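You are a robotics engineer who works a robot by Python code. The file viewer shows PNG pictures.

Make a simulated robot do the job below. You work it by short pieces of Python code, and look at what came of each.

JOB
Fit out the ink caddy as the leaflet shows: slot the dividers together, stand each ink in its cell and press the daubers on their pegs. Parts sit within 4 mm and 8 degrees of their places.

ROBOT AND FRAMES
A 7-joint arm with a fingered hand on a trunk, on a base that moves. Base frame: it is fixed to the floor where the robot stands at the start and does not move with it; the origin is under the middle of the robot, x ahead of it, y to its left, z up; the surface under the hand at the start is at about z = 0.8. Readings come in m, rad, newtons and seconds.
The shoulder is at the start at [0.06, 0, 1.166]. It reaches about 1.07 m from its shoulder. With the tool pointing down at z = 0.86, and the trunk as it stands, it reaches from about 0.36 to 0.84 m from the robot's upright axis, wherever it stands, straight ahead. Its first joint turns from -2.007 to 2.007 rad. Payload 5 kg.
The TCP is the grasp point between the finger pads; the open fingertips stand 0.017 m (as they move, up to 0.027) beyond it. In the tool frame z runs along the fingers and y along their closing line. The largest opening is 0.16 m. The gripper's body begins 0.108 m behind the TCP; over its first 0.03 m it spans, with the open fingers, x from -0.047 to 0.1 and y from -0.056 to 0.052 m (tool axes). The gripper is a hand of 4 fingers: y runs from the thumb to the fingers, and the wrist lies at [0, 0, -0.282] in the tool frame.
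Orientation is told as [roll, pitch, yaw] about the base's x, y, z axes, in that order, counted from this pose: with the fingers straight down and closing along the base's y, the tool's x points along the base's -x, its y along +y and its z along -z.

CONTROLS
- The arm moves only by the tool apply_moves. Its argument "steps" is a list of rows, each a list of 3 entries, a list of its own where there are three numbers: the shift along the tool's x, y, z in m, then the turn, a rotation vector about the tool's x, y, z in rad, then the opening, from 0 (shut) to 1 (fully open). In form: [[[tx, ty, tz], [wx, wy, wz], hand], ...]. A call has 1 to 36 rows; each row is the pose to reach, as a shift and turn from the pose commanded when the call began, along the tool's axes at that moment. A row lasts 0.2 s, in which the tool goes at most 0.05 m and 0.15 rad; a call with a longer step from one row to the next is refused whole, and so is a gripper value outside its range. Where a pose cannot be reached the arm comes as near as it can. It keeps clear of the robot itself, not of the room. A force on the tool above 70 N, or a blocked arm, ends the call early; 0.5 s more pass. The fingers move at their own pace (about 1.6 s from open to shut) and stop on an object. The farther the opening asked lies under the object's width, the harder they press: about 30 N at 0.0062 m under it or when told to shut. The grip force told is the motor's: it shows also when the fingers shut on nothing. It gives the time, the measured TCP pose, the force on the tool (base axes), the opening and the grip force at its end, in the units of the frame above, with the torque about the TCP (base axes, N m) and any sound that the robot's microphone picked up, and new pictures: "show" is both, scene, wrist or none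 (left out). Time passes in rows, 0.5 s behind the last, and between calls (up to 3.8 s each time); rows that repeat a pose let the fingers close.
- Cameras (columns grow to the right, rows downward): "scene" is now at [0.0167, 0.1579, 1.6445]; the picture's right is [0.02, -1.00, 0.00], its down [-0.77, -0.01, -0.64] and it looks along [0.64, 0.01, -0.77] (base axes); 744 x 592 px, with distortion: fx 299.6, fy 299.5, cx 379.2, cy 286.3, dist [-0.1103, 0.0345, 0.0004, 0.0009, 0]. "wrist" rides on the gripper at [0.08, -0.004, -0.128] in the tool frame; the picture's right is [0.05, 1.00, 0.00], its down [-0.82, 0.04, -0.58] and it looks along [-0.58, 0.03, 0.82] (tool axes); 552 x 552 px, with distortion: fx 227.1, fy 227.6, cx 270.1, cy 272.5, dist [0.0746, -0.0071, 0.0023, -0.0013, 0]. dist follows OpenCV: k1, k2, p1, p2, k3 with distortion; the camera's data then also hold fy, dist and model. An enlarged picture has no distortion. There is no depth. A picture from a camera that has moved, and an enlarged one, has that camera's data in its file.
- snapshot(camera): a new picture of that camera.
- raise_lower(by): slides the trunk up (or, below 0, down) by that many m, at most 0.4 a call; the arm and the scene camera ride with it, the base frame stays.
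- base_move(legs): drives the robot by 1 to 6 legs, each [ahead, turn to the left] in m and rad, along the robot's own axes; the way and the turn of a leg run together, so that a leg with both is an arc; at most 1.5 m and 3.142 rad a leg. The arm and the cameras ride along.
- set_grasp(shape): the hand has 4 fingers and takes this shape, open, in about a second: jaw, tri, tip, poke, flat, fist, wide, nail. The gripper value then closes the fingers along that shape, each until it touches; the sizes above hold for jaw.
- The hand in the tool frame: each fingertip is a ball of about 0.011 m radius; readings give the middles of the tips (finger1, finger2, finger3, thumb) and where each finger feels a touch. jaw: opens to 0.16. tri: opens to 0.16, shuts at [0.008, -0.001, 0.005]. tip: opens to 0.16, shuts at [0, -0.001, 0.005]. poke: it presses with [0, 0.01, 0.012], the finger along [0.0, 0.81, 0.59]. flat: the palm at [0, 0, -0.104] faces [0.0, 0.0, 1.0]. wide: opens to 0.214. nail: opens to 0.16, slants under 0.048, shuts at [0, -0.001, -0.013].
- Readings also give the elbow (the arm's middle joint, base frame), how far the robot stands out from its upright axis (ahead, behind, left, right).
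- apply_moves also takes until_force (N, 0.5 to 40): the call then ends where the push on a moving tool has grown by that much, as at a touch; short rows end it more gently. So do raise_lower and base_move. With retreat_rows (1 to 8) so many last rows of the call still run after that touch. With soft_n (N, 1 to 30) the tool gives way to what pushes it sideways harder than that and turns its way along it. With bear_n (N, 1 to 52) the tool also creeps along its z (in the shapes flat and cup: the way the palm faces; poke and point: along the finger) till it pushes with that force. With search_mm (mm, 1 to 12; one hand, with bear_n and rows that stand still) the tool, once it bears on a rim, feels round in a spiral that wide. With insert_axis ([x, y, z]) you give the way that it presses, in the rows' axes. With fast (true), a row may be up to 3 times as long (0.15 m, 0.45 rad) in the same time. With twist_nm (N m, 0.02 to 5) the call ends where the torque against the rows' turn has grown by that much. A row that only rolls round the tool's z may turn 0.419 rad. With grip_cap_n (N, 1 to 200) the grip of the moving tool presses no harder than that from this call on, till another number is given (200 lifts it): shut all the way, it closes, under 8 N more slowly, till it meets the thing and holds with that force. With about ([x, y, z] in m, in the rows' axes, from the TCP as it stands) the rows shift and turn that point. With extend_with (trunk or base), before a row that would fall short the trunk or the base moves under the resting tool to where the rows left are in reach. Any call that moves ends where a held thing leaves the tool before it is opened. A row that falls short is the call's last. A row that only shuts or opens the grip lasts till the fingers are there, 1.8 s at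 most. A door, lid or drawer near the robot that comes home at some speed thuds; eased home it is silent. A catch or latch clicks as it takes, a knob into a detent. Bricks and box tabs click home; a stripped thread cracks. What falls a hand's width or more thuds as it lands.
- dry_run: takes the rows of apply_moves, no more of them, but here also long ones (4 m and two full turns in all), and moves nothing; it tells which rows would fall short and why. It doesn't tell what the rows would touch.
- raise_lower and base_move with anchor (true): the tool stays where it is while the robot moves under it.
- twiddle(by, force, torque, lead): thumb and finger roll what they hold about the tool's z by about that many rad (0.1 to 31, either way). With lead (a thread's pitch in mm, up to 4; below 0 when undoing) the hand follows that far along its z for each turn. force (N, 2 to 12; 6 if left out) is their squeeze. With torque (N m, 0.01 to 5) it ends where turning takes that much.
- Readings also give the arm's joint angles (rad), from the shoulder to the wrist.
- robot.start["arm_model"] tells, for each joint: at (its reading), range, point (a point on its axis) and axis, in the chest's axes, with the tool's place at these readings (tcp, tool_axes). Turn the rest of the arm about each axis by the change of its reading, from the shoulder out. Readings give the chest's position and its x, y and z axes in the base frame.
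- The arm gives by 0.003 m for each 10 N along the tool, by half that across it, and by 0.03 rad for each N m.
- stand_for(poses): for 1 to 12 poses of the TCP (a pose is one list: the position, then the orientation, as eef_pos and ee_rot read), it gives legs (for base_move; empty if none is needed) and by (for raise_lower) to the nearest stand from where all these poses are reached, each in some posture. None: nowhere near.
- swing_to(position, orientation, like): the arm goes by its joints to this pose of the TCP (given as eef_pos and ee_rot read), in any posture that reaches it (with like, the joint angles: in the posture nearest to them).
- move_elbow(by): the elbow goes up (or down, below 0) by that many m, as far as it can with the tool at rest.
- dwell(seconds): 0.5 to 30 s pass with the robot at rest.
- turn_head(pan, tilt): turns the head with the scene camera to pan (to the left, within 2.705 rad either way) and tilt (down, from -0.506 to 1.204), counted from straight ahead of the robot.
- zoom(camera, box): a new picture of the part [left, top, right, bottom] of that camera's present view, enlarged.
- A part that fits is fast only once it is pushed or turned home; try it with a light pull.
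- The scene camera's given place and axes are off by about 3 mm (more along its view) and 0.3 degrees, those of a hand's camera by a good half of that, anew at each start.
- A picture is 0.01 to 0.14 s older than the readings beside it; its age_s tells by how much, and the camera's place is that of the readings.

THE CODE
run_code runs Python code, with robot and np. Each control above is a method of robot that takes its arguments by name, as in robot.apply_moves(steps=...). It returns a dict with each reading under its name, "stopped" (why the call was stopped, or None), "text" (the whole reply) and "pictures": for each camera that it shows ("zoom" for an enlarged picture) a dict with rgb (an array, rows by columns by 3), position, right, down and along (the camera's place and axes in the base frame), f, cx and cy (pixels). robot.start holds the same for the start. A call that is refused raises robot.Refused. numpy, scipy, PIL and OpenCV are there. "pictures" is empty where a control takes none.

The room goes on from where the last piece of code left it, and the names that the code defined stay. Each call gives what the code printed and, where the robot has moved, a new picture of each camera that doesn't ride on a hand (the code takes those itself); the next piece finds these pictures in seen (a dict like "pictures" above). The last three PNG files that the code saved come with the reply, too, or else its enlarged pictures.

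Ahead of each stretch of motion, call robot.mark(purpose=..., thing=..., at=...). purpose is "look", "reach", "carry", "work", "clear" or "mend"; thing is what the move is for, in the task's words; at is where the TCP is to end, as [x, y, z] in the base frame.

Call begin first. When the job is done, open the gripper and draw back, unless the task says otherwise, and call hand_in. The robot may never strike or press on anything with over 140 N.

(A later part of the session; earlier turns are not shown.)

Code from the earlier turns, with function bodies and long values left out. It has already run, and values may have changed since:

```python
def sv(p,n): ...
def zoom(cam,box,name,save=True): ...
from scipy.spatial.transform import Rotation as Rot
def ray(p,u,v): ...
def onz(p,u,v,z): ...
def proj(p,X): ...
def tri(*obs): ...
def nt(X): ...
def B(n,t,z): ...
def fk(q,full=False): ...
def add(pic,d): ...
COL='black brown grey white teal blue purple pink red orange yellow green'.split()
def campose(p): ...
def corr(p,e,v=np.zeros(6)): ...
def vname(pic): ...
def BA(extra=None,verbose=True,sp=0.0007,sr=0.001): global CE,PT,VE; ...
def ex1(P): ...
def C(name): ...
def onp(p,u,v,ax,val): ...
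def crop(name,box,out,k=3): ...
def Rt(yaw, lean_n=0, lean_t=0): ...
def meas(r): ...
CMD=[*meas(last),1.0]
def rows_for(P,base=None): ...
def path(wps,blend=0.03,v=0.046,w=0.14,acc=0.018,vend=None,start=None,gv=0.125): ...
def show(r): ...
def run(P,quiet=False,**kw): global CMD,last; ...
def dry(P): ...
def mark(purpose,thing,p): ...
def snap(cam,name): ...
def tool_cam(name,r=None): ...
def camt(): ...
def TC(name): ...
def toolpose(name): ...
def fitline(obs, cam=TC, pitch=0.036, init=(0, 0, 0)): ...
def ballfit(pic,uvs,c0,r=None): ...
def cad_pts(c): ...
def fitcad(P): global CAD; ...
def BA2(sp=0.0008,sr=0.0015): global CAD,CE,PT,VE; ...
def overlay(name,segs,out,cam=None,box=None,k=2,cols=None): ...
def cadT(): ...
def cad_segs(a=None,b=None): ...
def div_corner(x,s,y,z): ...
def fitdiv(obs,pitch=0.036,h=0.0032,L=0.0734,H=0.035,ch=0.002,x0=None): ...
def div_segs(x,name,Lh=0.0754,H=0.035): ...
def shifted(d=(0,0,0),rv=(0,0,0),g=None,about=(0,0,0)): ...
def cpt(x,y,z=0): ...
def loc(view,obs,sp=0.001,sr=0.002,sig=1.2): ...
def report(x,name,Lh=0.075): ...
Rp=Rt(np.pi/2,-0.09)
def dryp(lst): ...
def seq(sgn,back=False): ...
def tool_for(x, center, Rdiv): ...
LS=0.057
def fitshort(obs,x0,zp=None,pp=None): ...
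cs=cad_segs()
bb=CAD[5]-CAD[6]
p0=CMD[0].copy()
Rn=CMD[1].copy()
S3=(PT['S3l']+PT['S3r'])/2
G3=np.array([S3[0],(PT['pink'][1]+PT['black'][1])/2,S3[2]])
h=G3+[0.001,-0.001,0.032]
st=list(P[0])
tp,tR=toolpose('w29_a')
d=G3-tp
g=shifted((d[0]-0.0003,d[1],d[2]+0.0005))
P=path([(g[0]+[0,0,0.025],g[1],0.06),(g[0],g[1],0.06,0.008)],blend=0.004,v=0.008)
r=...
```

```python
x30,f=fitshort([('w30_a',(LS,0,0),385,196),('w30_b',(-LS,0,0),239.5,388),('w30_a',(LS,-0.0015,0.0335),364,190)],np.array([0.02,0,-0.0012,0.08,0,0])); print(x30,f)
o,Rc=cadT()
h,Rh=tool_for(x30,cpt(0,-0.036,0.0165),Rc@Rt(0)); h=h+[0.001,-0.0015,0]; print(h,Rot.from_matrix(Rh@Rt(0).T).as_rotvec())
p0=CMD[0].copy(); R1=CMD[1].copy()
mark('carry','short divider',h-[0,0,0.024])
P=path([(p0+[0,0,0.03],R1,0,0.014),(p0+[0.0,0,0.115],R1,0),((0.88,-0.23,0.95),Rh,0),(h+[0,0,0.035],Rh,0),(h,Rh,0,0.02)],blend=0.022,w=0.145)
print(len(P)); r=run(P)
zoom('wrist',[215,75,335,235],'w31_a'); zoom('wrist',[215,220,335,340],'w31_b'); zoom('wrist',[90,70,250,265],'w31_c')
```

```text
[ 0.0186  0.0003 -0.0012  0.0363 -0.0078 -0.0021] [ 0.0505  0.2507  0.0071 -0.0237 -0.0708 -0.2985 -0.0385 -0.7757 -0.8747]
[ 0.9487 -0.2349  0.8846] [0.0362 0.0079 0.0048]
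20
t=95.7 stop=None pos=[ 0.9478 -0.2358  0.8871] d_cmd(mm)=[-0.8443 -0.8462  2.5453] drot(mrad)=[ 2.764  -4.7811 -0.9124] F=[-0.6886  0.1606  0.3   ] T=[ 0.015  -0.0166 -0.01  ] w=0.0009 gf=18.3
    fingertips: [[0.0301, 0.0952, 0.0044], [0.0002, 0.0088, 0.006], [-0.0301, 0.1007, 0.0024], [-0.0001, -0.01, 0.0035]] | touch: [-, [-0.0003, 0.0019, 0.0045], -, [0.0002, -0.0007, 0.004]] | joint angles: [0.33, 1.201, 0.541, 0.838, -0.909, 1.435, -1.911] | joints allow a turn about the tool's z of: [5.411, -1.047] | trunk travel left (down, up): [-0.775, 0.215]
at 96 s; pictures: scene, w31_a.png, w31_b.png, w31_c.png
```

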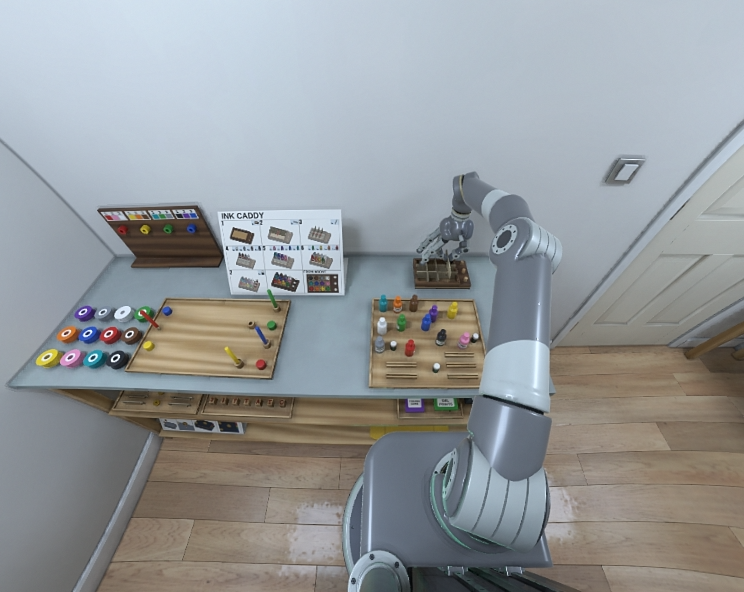

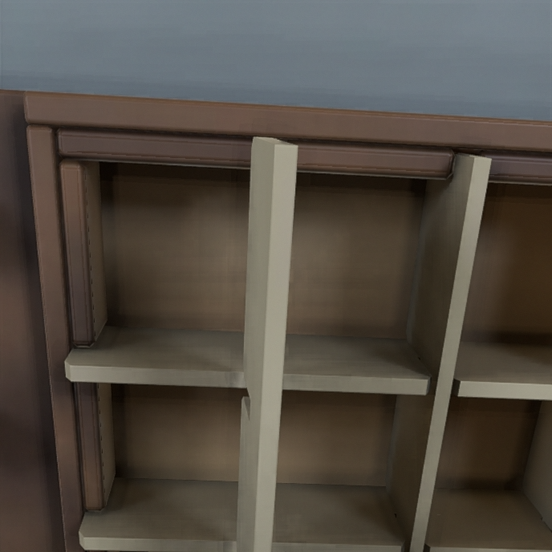

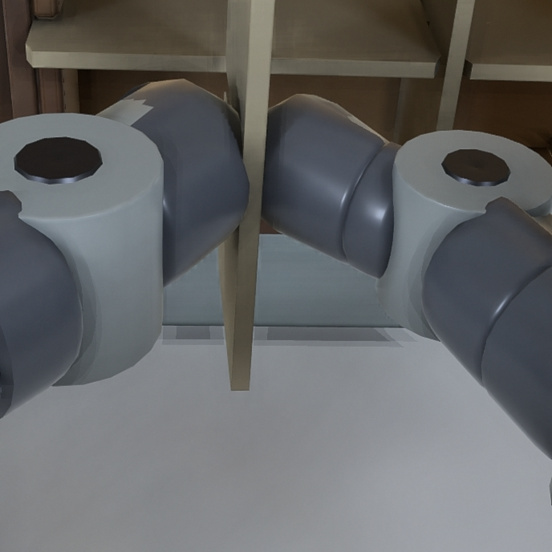

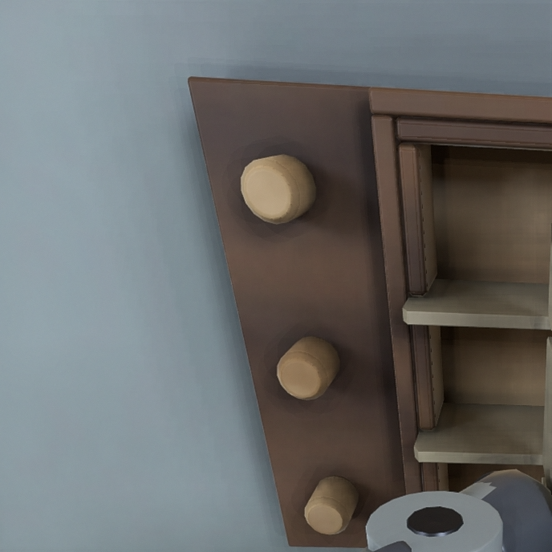

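```python
loc('w31',[('w31_c','cFR',368,87),('w31_c','pF',265,192),('w31_c','pM',298,376),('w31_c','pB',324,517),('w31_a','cFR',24,91),('w31_a',cpt(-bb,-0.002),455,152)])
x31,f=fitshort([('w31_a',(LS,0,0),286,145),('w31_b',(-LS,0,0),240,390),('w31_a',(LS,-0.0015,0.0335),253,137)],x30); print(x31,f)
ds=report(x31,'w31_a',LS)
overlay('w31_a',cs+ds,'a.png',cols=[(0,255,0)]*len(cs)+[(255,0,0)]*2)
print('long edges',[ (onz(C('w31_a'),*uv,0.8455)-o)@Rc*1000 for uv in [(72,365),(72,381),(427,377),(461,380),(482,157)]])
```

```text
view corr [-0.2867 -0.1065  0.7743 -0.0828 -0.3099  0.9028] res [ 0.5235  1.1753  0.2421 -1.878   0.1513  0.3678 -0.9338  0.3705 -0.7759  1.4798  0.6273 -1.4483]
[ 0.0184  0.0005 -0.0015  0.0864 -0.0079  0.0003] [-0.0647 -0.0726 -0.0019 -0.2576  0.0832  0.246  -0.5421 -0.0178  1.0031]
[[-57.78   -37.0778  53.6436]
 [-57.5946 -38.7417  18.6836]
 [ 56.4034 -38.9885  19.2999]
 [ 56.218  -37.3246  54.2599]]
long edges [array([-18.7798, -73.4642,  11.0714]), array([-15.744 , -73.7061,  11.0714]), array([-19.2217,  -3.3449,  11.0714]), array([-18.9086,   3.6188,  11.0714]), array([-56.4245,   0.1156,  11.0714])]
at 96 s; pictures: a.png
```

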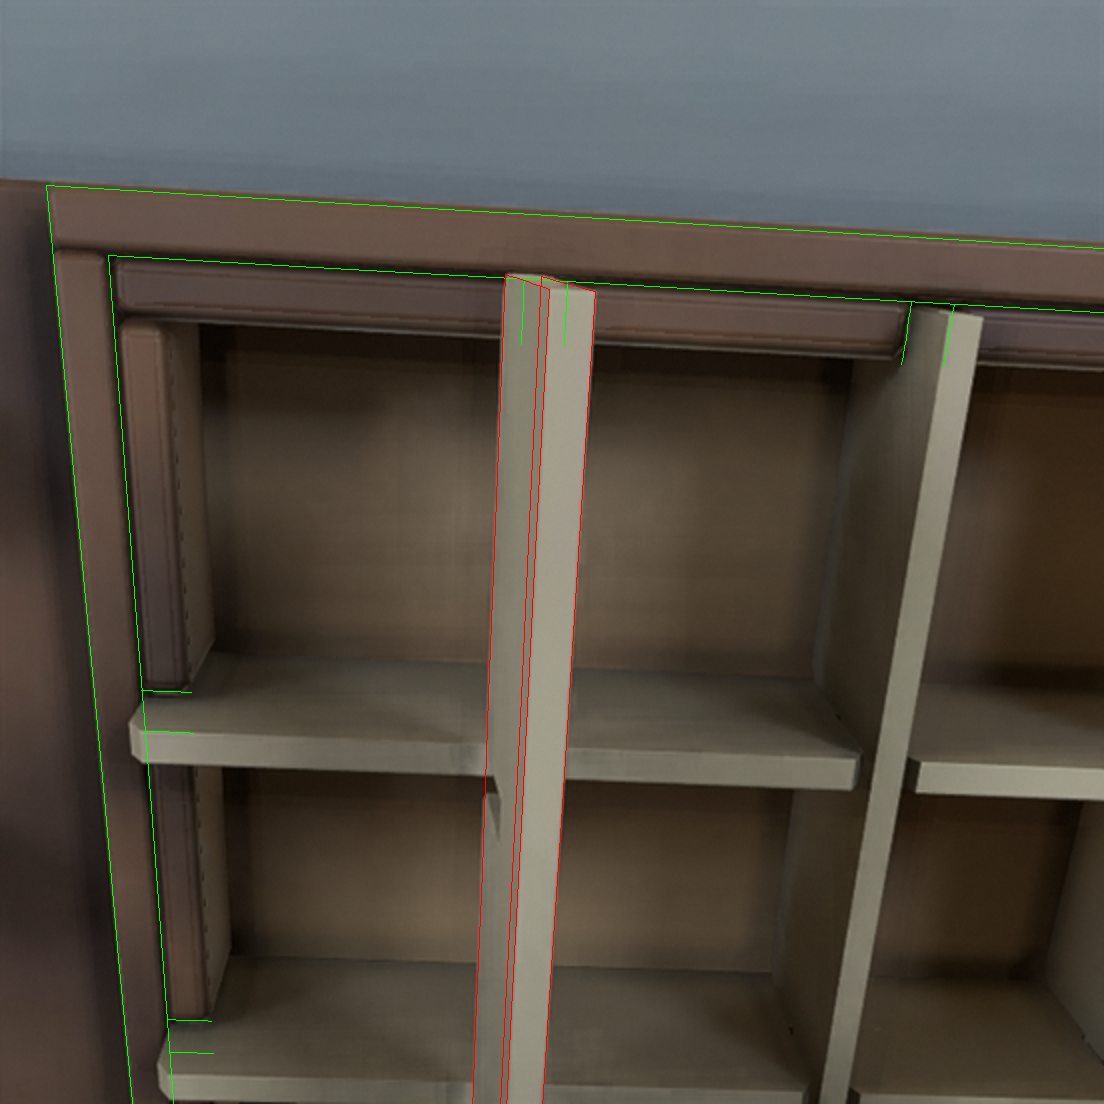

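```python
tp,_=toolpose('w31_a'); ab=cpt(0,-0.0388,0.019)-tp
mark('work','short divider',CMD[0]+[0.001,0.001,-0.026])
P=[shifted((0.0009*u,0.0029*u,-0.0058*u),(0.0475*u,0.004*u,0.002*u),about=ab) for u in (0.25,0.6,0.9,1)]
r=run(P)
zoom('wrist',[215,75,335,235],'w32_a'); zoom('wrist',[215,220,335,340],'w32_b'); zoom('wrist',[90,70,250,265],'w32_c')
```

```text
t=97.0 stop=None pos=[ 0.949  -0.2325  0.8794] d_cmd(mm)=[-0.7011  1.102   0.6944] drot(mrad)=[ 0.1988  3.4981 -4.3594] F=[ 0.6886 -0.1606 -0.6   ] T=[-0.015   0.0166 -0.02  ] w=0.0009 gf=18.0
    fingertips: [[0.0301, 0.0952, 0.0044], [0.0002, 0.0088, 0.006], [-0.0301, 0.1007, 0.0024], [-0.0001, -0.01, 0.0035]] | touch: [-, [0.0002, 0.0022, 0.0049], -, [0.0002, -0.001, 0.0051]] | joint angles: [0.342, 1.23, 0.557, 0.801, -0.888, 1.459, -1.953] | joints allow a turn about the tool's z of: [5.411, -1.047] | trunk travel left (down, up): [-0.775, 0.215]
at 97 s; pictures: scene, w32_a.png, w32_b.png, w32_c.png
```

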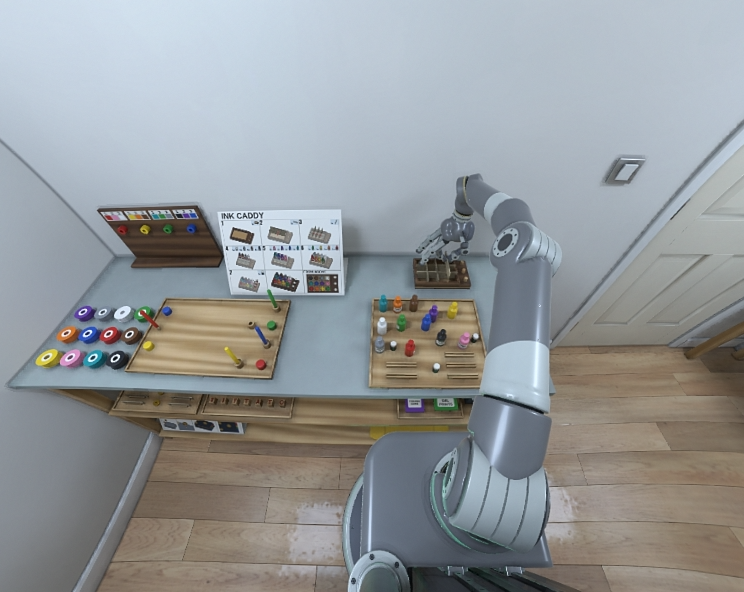

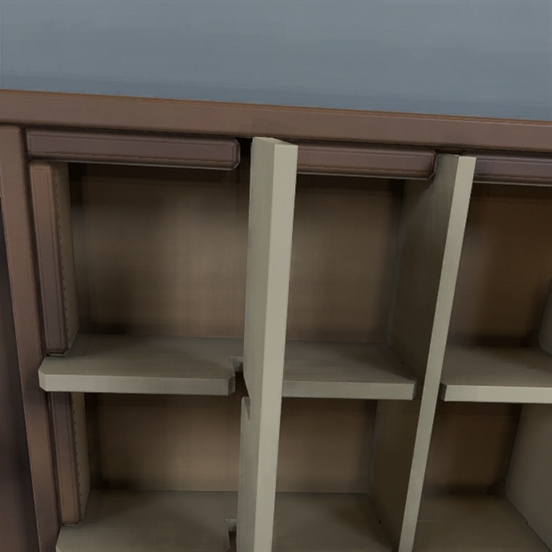

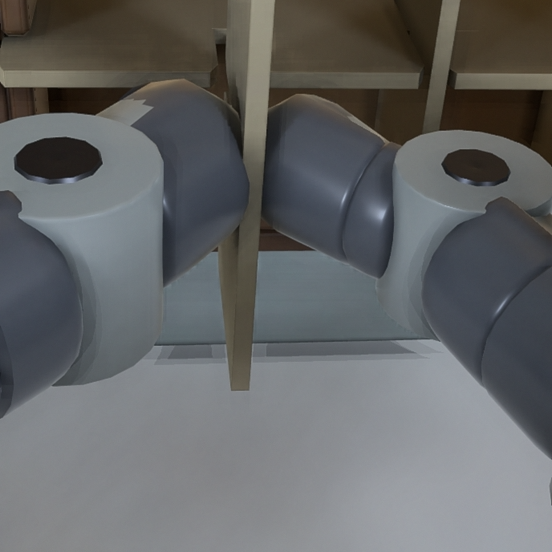

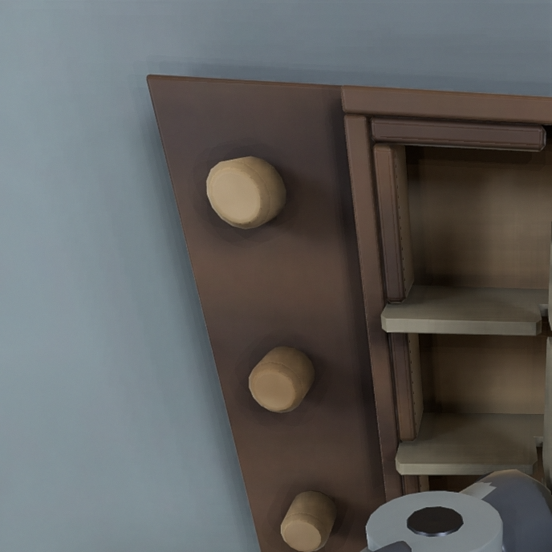

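```python
loc('w32',[('w32_c','cFR',341,86),('w32_c','pF',232,196),('w32_c','pM',270,388),('w32_c','pB',300,534),('w32_a',cpt(-bb,-0.0379),239,138),('w32_a',cpt(-bb,-0.002),436,152)])
ds=report(x31,'w32_a',LS)
print('long edges',[ (onz(C('w32_a'),*uv,0.8455)-o)@Rc*1000 for uv in [(228,379),(228,394),(413,383),(446,386),(467,157)]],(onz(C('w32_b'),210,80,0.8455)-o)@Rc*1000)
```

```text
view corr [-1.0237  1.1803  0.3847  0.8753  0.4052  1.3934] res [-0.8962  0.7897  0.403  -2.1875  1.0733  0.5771  0.0898  0.7195 -0.7303  1.5435  0.6771 -1.4552]
[[-57.3302 -35.0306  48.213 ]
 [-57.5177 -35.0175  13.2135]
 [ 56.4803 -35.2966  12.6026]
 [ 56.6678 -35.3097  47.6021]]
long edges [array([-18.8392, -39.3162,  11.0714]), array([-16.0445, -39.2407,  11.0714]), array([-19.0187,  -3.1587,  11.0714]), array([-18.6185,   3.5368,  11.0714]), array([-56.3601,   0.3819,  11.0714])] [ 19.0266 -39.168   11.0714]
at 97 s; pictures: none, as the robot has not moved
```

```python
P=[shifted((0.0005,-0.0009,-z)) for z in (0.0005,0.0025,0.005,0.008,0.011,0.0135,0.0155,0.017,0.0182,0.0194)]
r=run(P,until_force=3)
zoom('wrist',[215,75,335,235],'w33_a'); zoom('wrist',[215,220,335,340],'w33_b'); zoom('scene',[410,240,480,295],'s33_c')
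```

```text
t=99.2 stop=stopped in row 8: the force on the tool changed by as much as was asked; the commanded pose now lies on the row's line, as far along as the tool got pos=[ 0.947  -0.2331  0.8642] d_cmd(mm)=[0. 0. 0.] drot(mrad)=[0. 0. 0.] F=[ 0.3728 -0.145   1.6   ] T=[-0.0093  0.0036  0.    ] w=0.0013 gf=18.3
    fingertips: [[0.0301, 0.0952, 0.0044], [0.0005, 0.0099, 0.0062], [-0.0301, 0.1007, 0.0024], [-0.0001, -0.01, 0.0035]] | touch: [-, [0.0003, 0.0028, 0.0052], -, [-0.0004, -0.0004, 0.004]] | joint angles: [0.344, 1.248, 0.553, 0.806, -0.883, 1.433, -1.943] | joints allow a turn about the tool's z of: [5.411, -1.047] | trunk travel left (down, up): [-0.775, 0.215] | stopped in row 8: the force on the tool changed by as much as was asked; the commanded pose now lies on the row's line, as far along as the tool got
at 99 s; pictures: scene, w33_a.png, w33_b.png, s33_c.png
```

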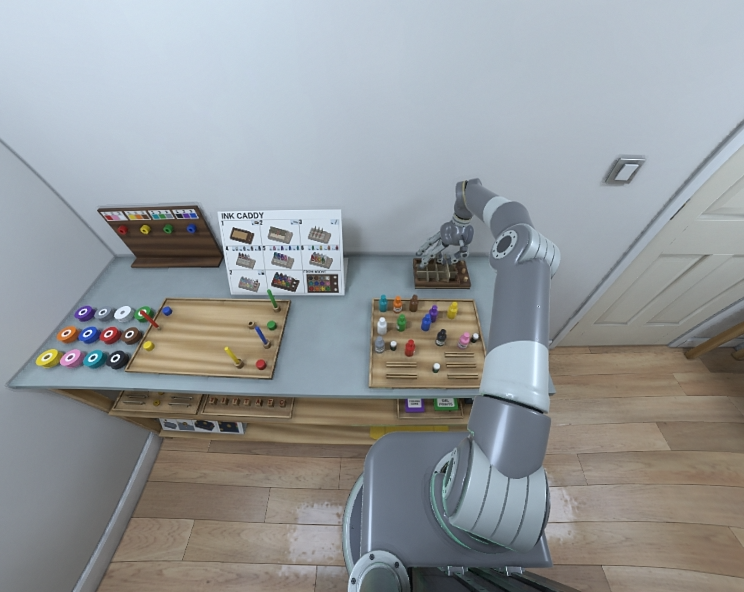

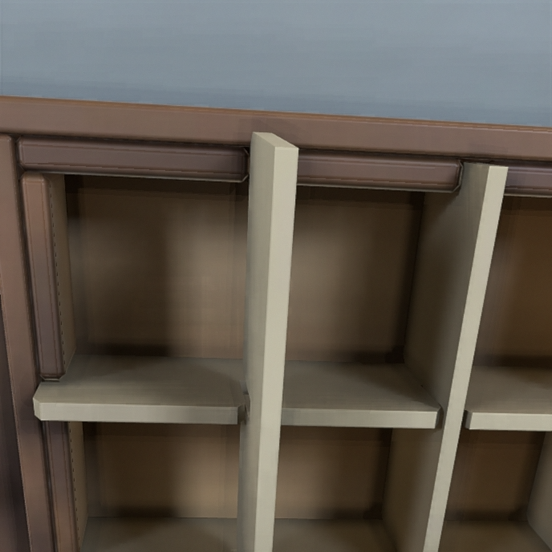

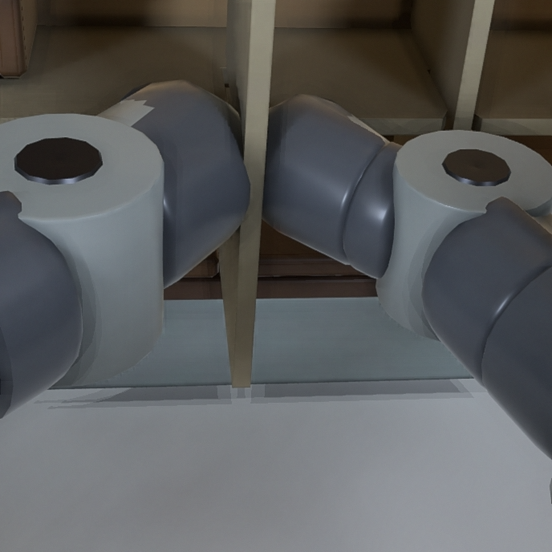

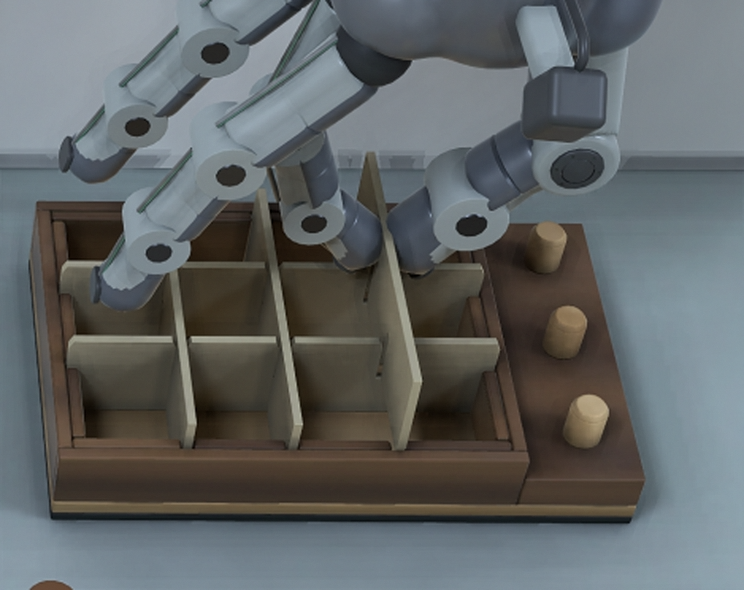

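```python
loc('w33',[('w33_a',cpt(-bb,-0.0379),250,147),('w33_a',cpt(-bb,-0.002),463,160),('w33_a',cpt(-0.0188,-0.0393,0.0111),237,406),('w33_a',cpt(-0.019,-0.0032,0.0111),436,411),('w33_a',cpt(-0.0188,-0.0735,0.0111),41,402),('w33_a',cpt(-0.0564,0.0003,0.0111),498,167)])
x33,f=fitshort([('w33_a',(LS,0,0),287,149),('w33_b',(-LS,0,0),241,387),('w33_a',(LS,-0.0015,0.0335),253,133)],x31,pp=0.05); print(x33,f)
ds=report(x33,'w33_a',LS)
overlay('w33_a',cs+ds,'a.png',cols=[(0,255,0)]*len(cs)+[(255,0,0)]*2); overlay('s33_c',cs+ds,'b.png',cols=[(0,255,0)]*len(cs)+[(255,0,0)]*2)
```

```text
view corr [-0.9619  0.8557  0.1128  0.4761  0.5408  0.8737] res [-0.8721  1.2989  0.8217 -0.2685  0.5009  0.1715  0.0823 -1.5504 -0.6148 -0.195   0.3166  0.1965]
[ 0.0181  0.0006 -0.0019  0.0906  0.019  -0.0014] [ 0.0185 -0.1721 -0.0066 -0.4188 -0.0168  0.464  -0.8665  0.5396  0.0835]
[[-57.894  -35.9444  35.4396]
 [-58.9561 -36.0278   0.4558]
 [ 54.9913 -36.0899  -3.0036]
 [ 56.0535 -36.0066  31.9802]]
at 99 s; pictures: a.png, b.png
```

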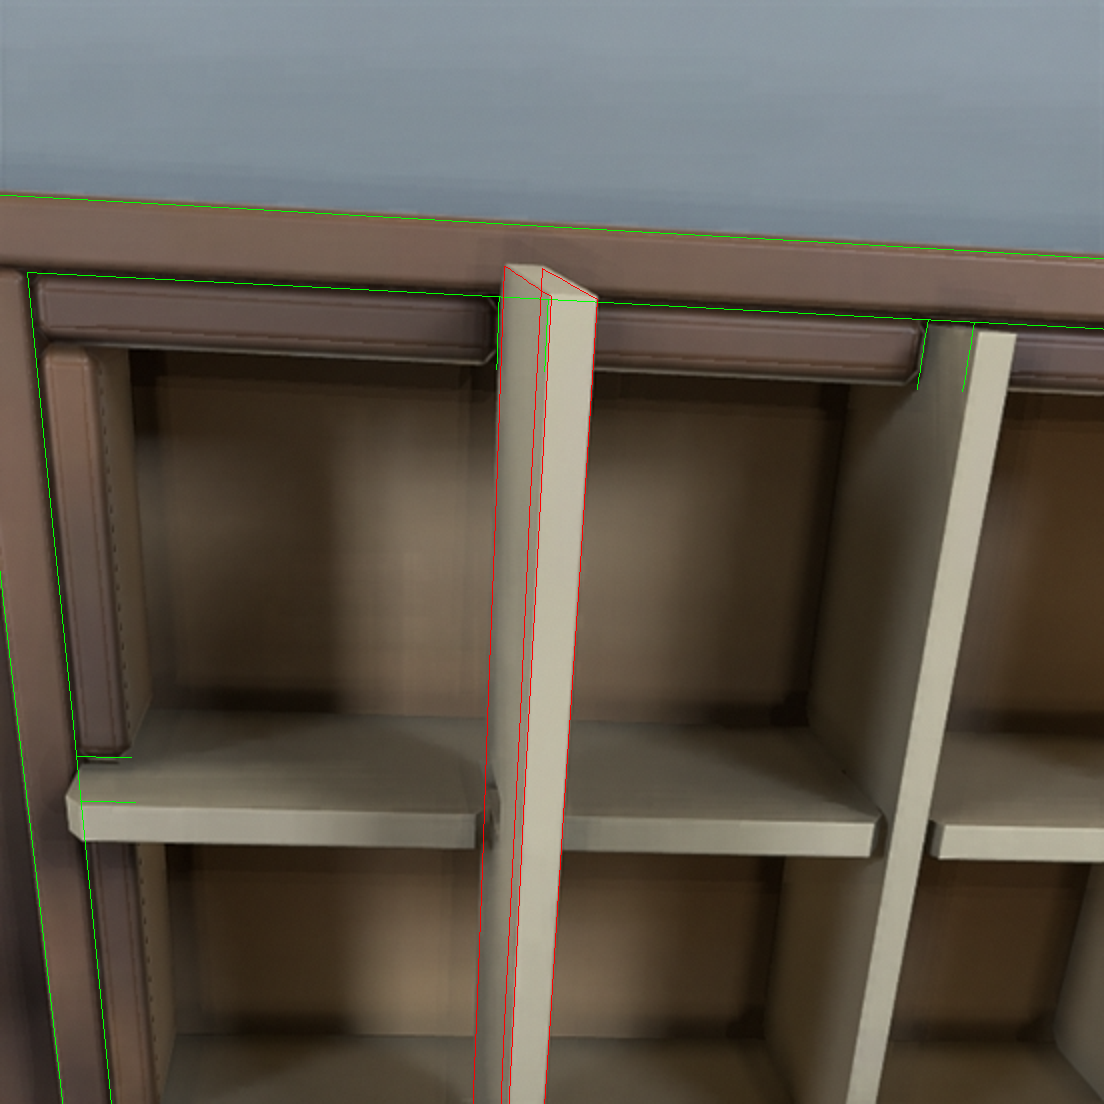

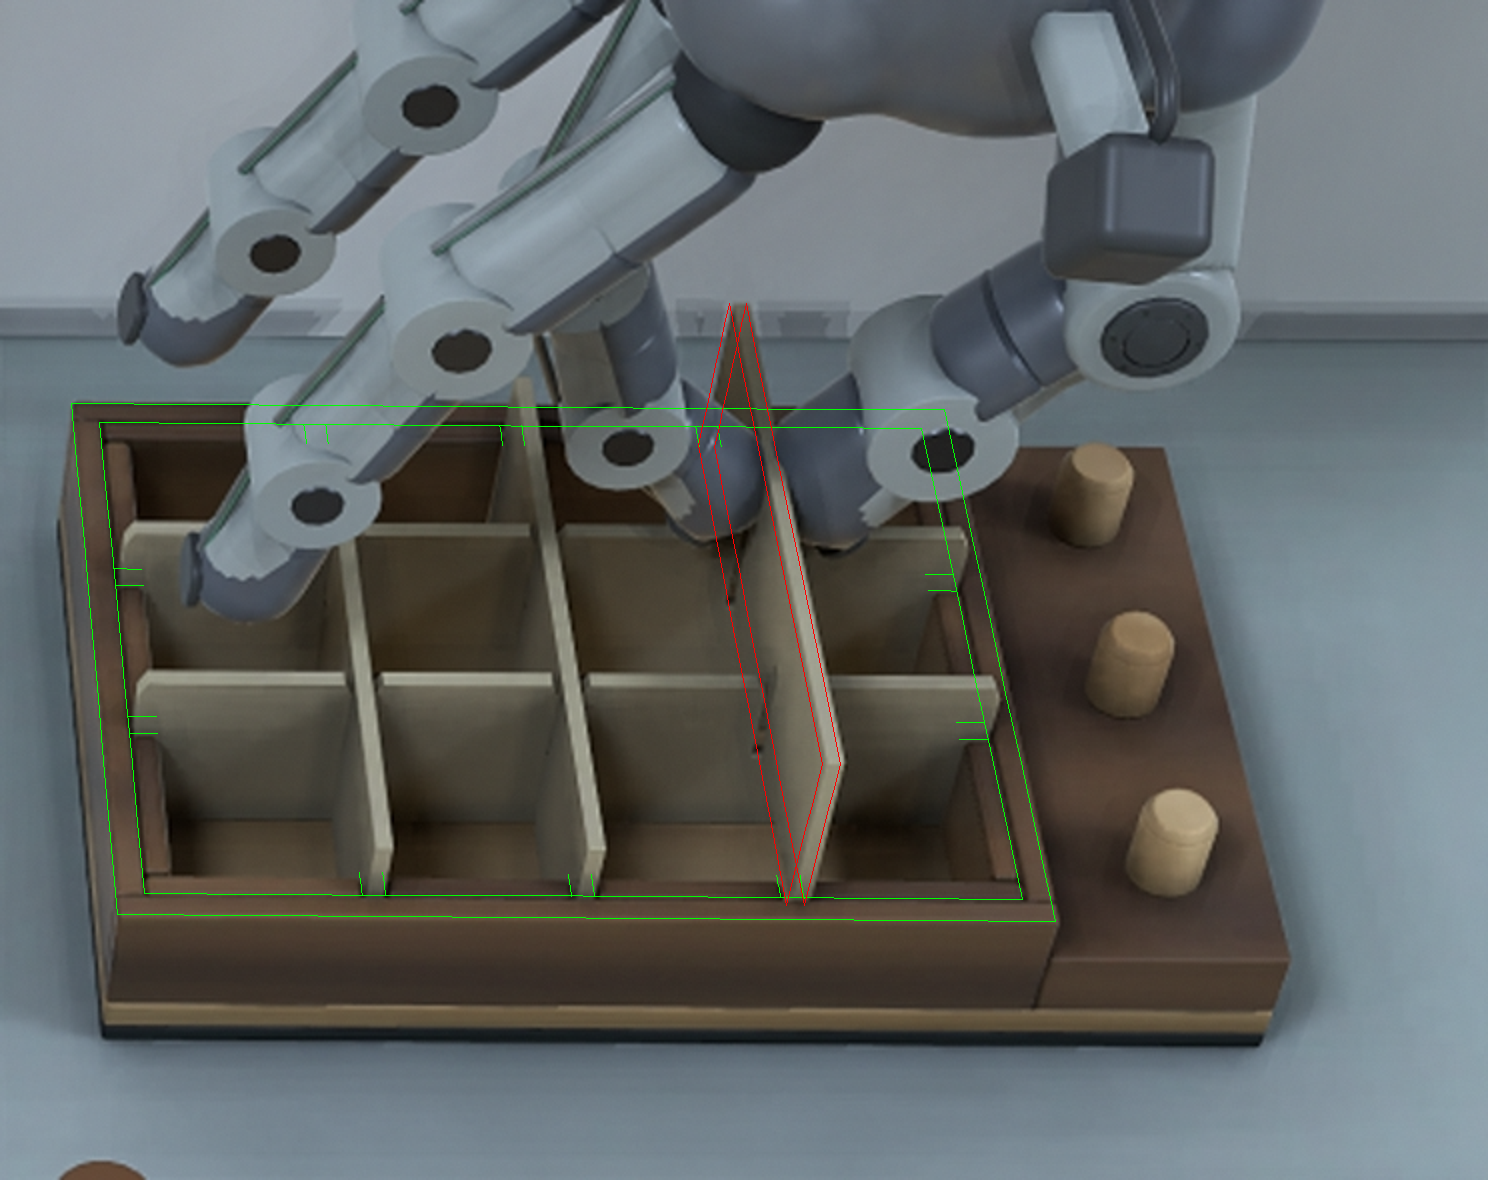

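```python
mark('mend','short divider',CMD[0]+[0.002,0,0])
tp,_=toolpose('w33_a'); ab=cpt(0.018,-0.036,-0.001)-tp
P=[shifted((n_,0,0.0002),(0,-0.028*u,0),about=ab) for n_,u in ((0.0012,0),(0.0022,0.1),(0.0024,0.5),(0.0024,0.9),(0.0024,1))]
r=run(P,until_force=4)
zoom('wrist',[215,75,335,235],'w34_a'); zoom('wrist',[215,220,335,340],'w34_b')
```

```text
t=100.6 stop=None pos=[ 0.9486 -0.2346  0.8649] d_cmd(mm)=[ 0.0843 -1.4707  0.5361] drot(mrad)=[ 2.0908 -1.9928  1.0293] F=[0.347  0.6161 0.3   ] T=[0.0352 0.0078 0.02  ] w=0.0013 gf=18.1
    fingertips: [[0.0301, 0.0952, 0.0044], [0.0005, 0.0099, 0.0062], [-0.0301, 0.1007, 0.0024], [-0.0001, -0.01, 0.0035]] | touch: [-, [-0.0001, 0.0019, 0.0047], -, [0.0008, -0.0012, 0.0032]] | joint angles: [0.365, 1.223, 0.565, 0.864, -0.871, 1.367, -1.908] | joints allow a turn about the tool's z of: [5.411, -1.047] | trunk travel left (down, up): [-0.775, 0.215]
at 101 s; pictures: scene, w34_a.png, w34_b.png
```

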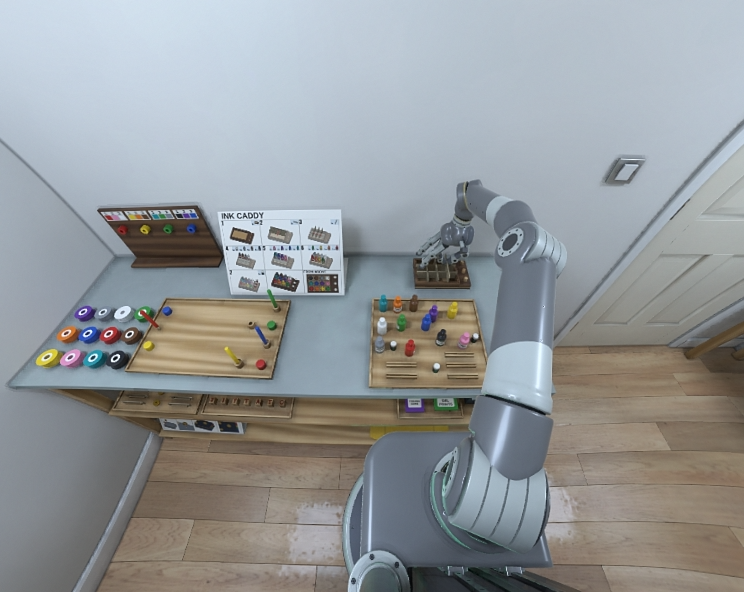

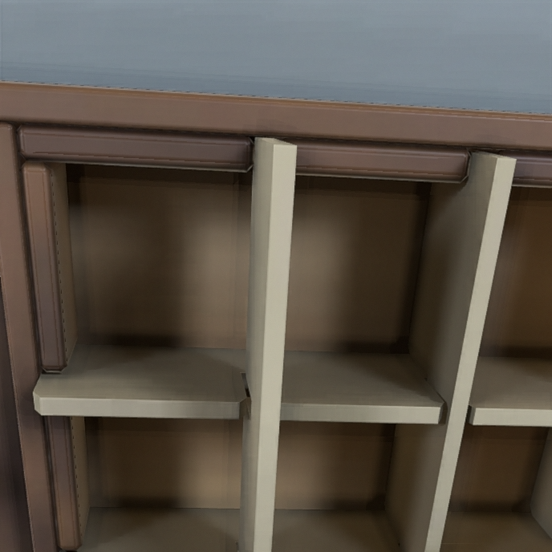

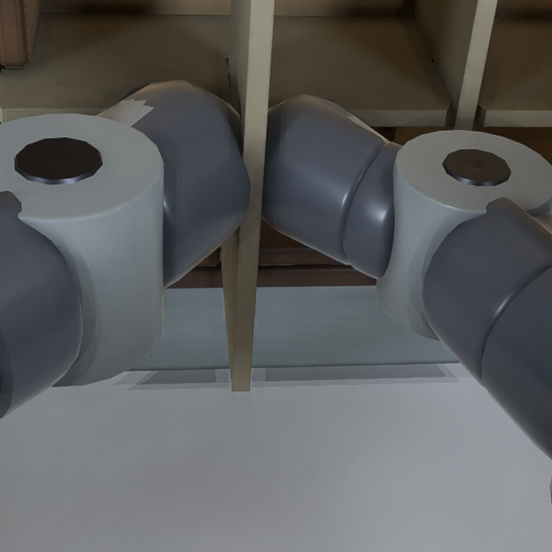

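```python
mark('work','short divider',CMD[0])
r=run([shifted(g=0.055)])
zoom('wrist',[215,75,335,235],'w35_a'); zoom('wrist',[215,220,335,340],'w35_b'); zoom('scene',[410,240,480,295],'s35_c')
```

```text
t=101.9 stop=None pos=[ 0.9488 -0.2349  0.865 ] d_cmd(mm)=[ 0.2914 -1.7658  0.6361] drot(mrad)=[ 0.091  -1.9998  1.0013] F=[ 0.2071 -0.2952  0.3   ] T=[-0.0186  0.0073 -0.01  ] w=0.007 gf=0.1
    mean force: [-0.06, 0.07, 0.38] | fingertips: [[0.0301, 0.0952, 0.0044], [0.0002, 0.0126, 0.0059], [-0.0301, 0.1007, 0.0024], [-0.0001, -0.0141, 0.0031]] | touch: [-, -, -, [0.0009, -0.0158, 0.018]] | joint angles: [0.365, 1.223, 0.565, 0.864, -0.873, 1.367, -1.908] | joints allow a turn about the tool's z of: [5.411, -1.047] | trunk travel left (down, up): [-0.775, 0.215]
at 103 s; pictures: scene, w35_a.png, w35_b.png, s35_c.png
```

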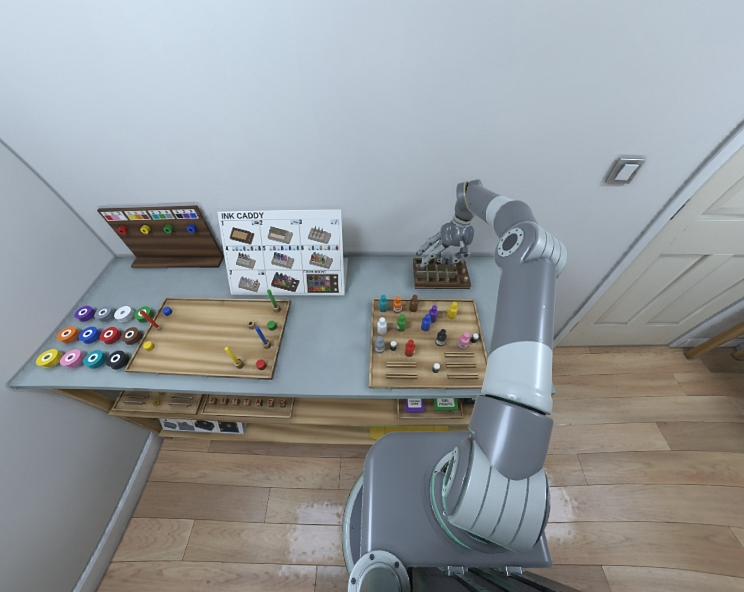

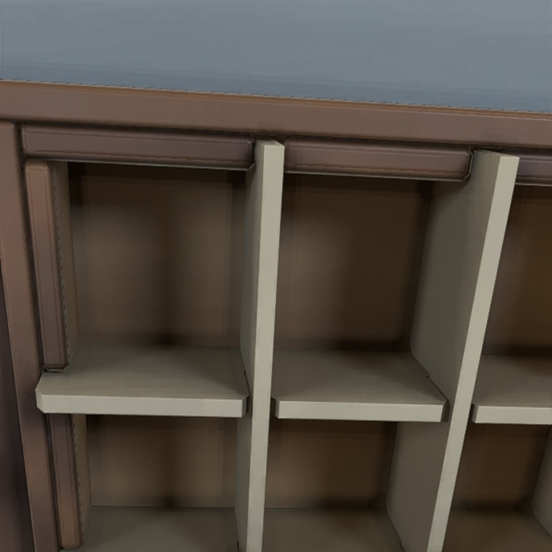

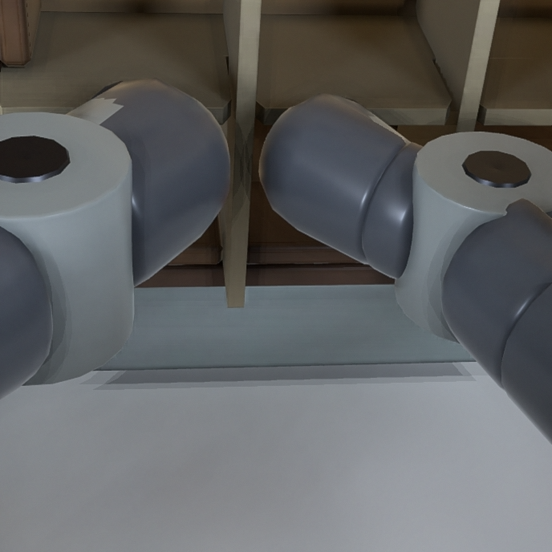

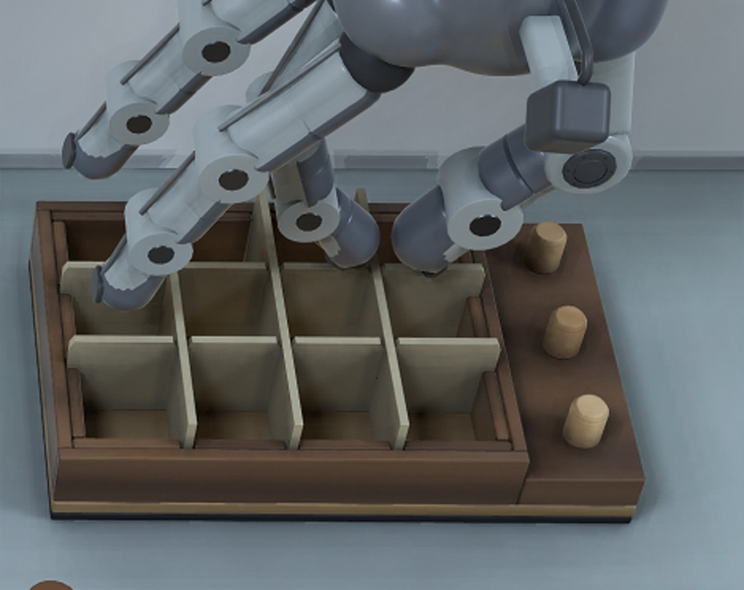

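```python
def circle(c,r,R=np.eye(3),n=32):
    a=np.linspace(0,2*np.pi,n+1); return np.array(c)+(np.c_[np.cos(a),np.sin(a),0*a]*r)@R.T
BOT=[(0,0.0080),(0.0185,0.0082),(0.0245,0.0143),(0.0685,0.0143)]
def bot_segs(top,R=np.eye(3)): return [circle(np.array(top)-R[:,2]*d,r,R) for d,r in BOT]
zoom('scene',[365,290,500,395],'s35_t',save=False)
overlay('s35_t',sum([bot_segs(PT[k]) for k in COL],[]),'a.png')
overlay('w11_c',bot_segs(PT['red']),'b.png'); overlay('w18_a',sum([bot_segs(PT[k]) for k in ('pink','black','yellow')],[]),'c.png')
def handpts(w):
    S=[]
    def cap(a,b,r):
        for u in np.linspace(0,1,8): S.append((*(np.array(a)*(1-u)+np.array(b)*u),r))
    h=w/2
    cap((0,h+0.011,0.006),(0,h+0.0265,-0.0135),0.0115); cap((0,h+0.0265,-0.0135),(0,0.044+0.5*h,-0.052),0.012)
    cap((0,-h-0.0125,0.004),(0,-h-0.028,-0.0175),0.013); cap((0,-h-0.028,-0.0175),(0,-0.056-0.5*h,-0.05),0.0135)
    cap((-0.006,-h-0.028,-0.0175),(0.006,-h-0.028,-0.0175),0.0135); cap((-0.005,h+0.0265,-0.0135),(0.005,h+0.0265,-0.0135),0.012)
    cap((-0.007,-0.056-0.5*h,-0.05),(0.007,-0.056-0.5*h,-0.05),0.017)
    for x in (-0.03,0.03):
        cap((x,0.09,0.006),(x,0.11,-0.003),0.012); cap((x,0.11,-0.003),(x,0.127,-0.015),0.012); cap((x,0.09,0.006),(x,0.088,-0.02),0.0125)
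    return np.array(S)
def clear(p,R,w,obst):
    S=handpts(w); X=p+S[:,:3]@R.T; best=(1,None)
    for k,top,prof in obst:
        rho=np.hypot(*(X[:,:2]-top[:2]).T)
        for dz,r in prof:
            d=(np.hypot(np.maximum(rho-r,0),np.maximum(X[:,2]-(top[2]-dz),0))-S[:,3]).min()
            if d<best[0]: best=(d,k)
    return best
BP=[(0,0.0082),(0.022,0.0143)]
def Rb(yaw,lean=0.045): return Rt(yaw)@Rot.from_rotvec([lean,0,0]).as_matrix().T
print('y axis z comp',Rb(0.7)[2,1])
CELL={k:cpt(0.036*(1-i//4),0.036*(1.5-i%4),0)*[1,1,0]+[0,0,0.8787] for i,k in enumerate(COL)}
for i,k in enumerate(COL):
    ob=[(j,PT[j],BP) for j in COL[i+1:]]+[(j,CELL[j],BP) for j in COL[:i]]
    print(k.ljust(7),' '.join(f"{y}:{clear(PT[k]-[0,0,0.0015],Rb(np.radians(y)),0.027,ob)[0]*1000:.0f}" for y in range(-30,91,10)),'| place',[ (y,round(clear(CELL[k]-[0,0,0.0015],Rb(np.radians(y)),0.023,ob)[0]*1000,1)) for y in (38,42,46)])
```

```text
y axis z comp 0.044984814037660234
black   -30:5 -20:9 -10:-0 0:-12 10:-8 20:9 30:-7 40:-12 50:1 60:17 70:32 80:26 90:19 | place [(38, np.float64(81.0)), (42, np.float64(76.0)), (46, np.float64(69.0))]
brown   -30:3 -20:-12 -10:-10 0:4 10:-6 20:-12 30:-1 40:-12 50:-7 60:6 70:-5 80:-12 90:-5 | place [(38, np.float64(2.3)), (42, np.float64(4.2)), (46, np.float64(6.0))]
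grey    -30:32 -20:30 -10:28 0:29 10:31 20:33 30:29 40:22 50:16 60:11 70:8 80:8 90:8 | place [(38, np.float64(2.3)), (42, np.float64(4.2)), (46, np.float64(6.0))]
white   -30:17 -20:11 -10:7 0:5 10:5 20:5 30:6 40:10 50:16 60:22 70:28 80:27 90:26 | place [(38, np.float64(2.3)), (42, np.float64(4.2)), (46, np.float64(6.0))]
teal    -30:2 -20:-3 -10:-6 0:-6 10:-3 20:2 30:6 40:12 50:16 60:20 70:24 80:26 90:11 | place [(38, np.float64(-1.4)), (42, np.float64(-2.0)), (46, np.float64(-2.1))]
blue    -30:-2 -20:-10 -10:-3 0:8 10:1 20:-6 30:-3 40:-12 50:-10 60:-10 70:-9 80:-10 90:4 | place [(38, np.float64(-1.4)), (42, np.float64(-2.0)), (46, np.float64(-2.1))]
purple  -30:-6 -20:6 -10:0 0:-11 10:-6 20:9 30:-8 40:-10 50:6 60:19 70:11 80:17 90:32 | place [(38, np.float64(-1.4)), (42, np.float64(-2.0)), (46, np.float64(-2.1))]
pink    -30:40 -20:38 -10:25 0:25 10:33 20:23 30:27 40:43 50:61 60:60 70:53 80:48 90:45 | place [(38, np.float64(2.3)), (42, np.float64(4.2)), (46, np.float64(4.0))]
red     -30:22 -20:36 -10:51 0:65 10:69 20:67 30:63 40:57 50:50 60:43 70:37 80:33 90:30 | place [(38, np.float64(-1.4)), (42, np.float64(-2.0)), (46, np.float64(-2.1))]
orange  -30:31 -20:38 -10:44 0:48 10:52 20:48 30:44 40:38 50:27 60:16 70:6 80:1 90:5 | place [(38, np.float64(-1.4)), (42, np.float64(-2.0)), (46, np.float64(-2.1))]
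yellow  -30:42 -20:61 -10:43 0:34 10:36 20:39 30:33 40:39 50:55 60:73 70:89 80:85 90:80 | place [(38, np.float64(-1.4)), (42, np.float64(-2.0)), (46, np.float64(-2.1))]
green   -30:168 -20:184 -10:180 0:172 10:162 20:152 30:144 40:137 50:133 60:131 70:131 80:132 90:135 | place [(38, np.float64(2.3)), (42, np.float64(4.2)), (46, np.float64(4.0))]
at 103 s; pictures: a.png, b.png, c.png
```

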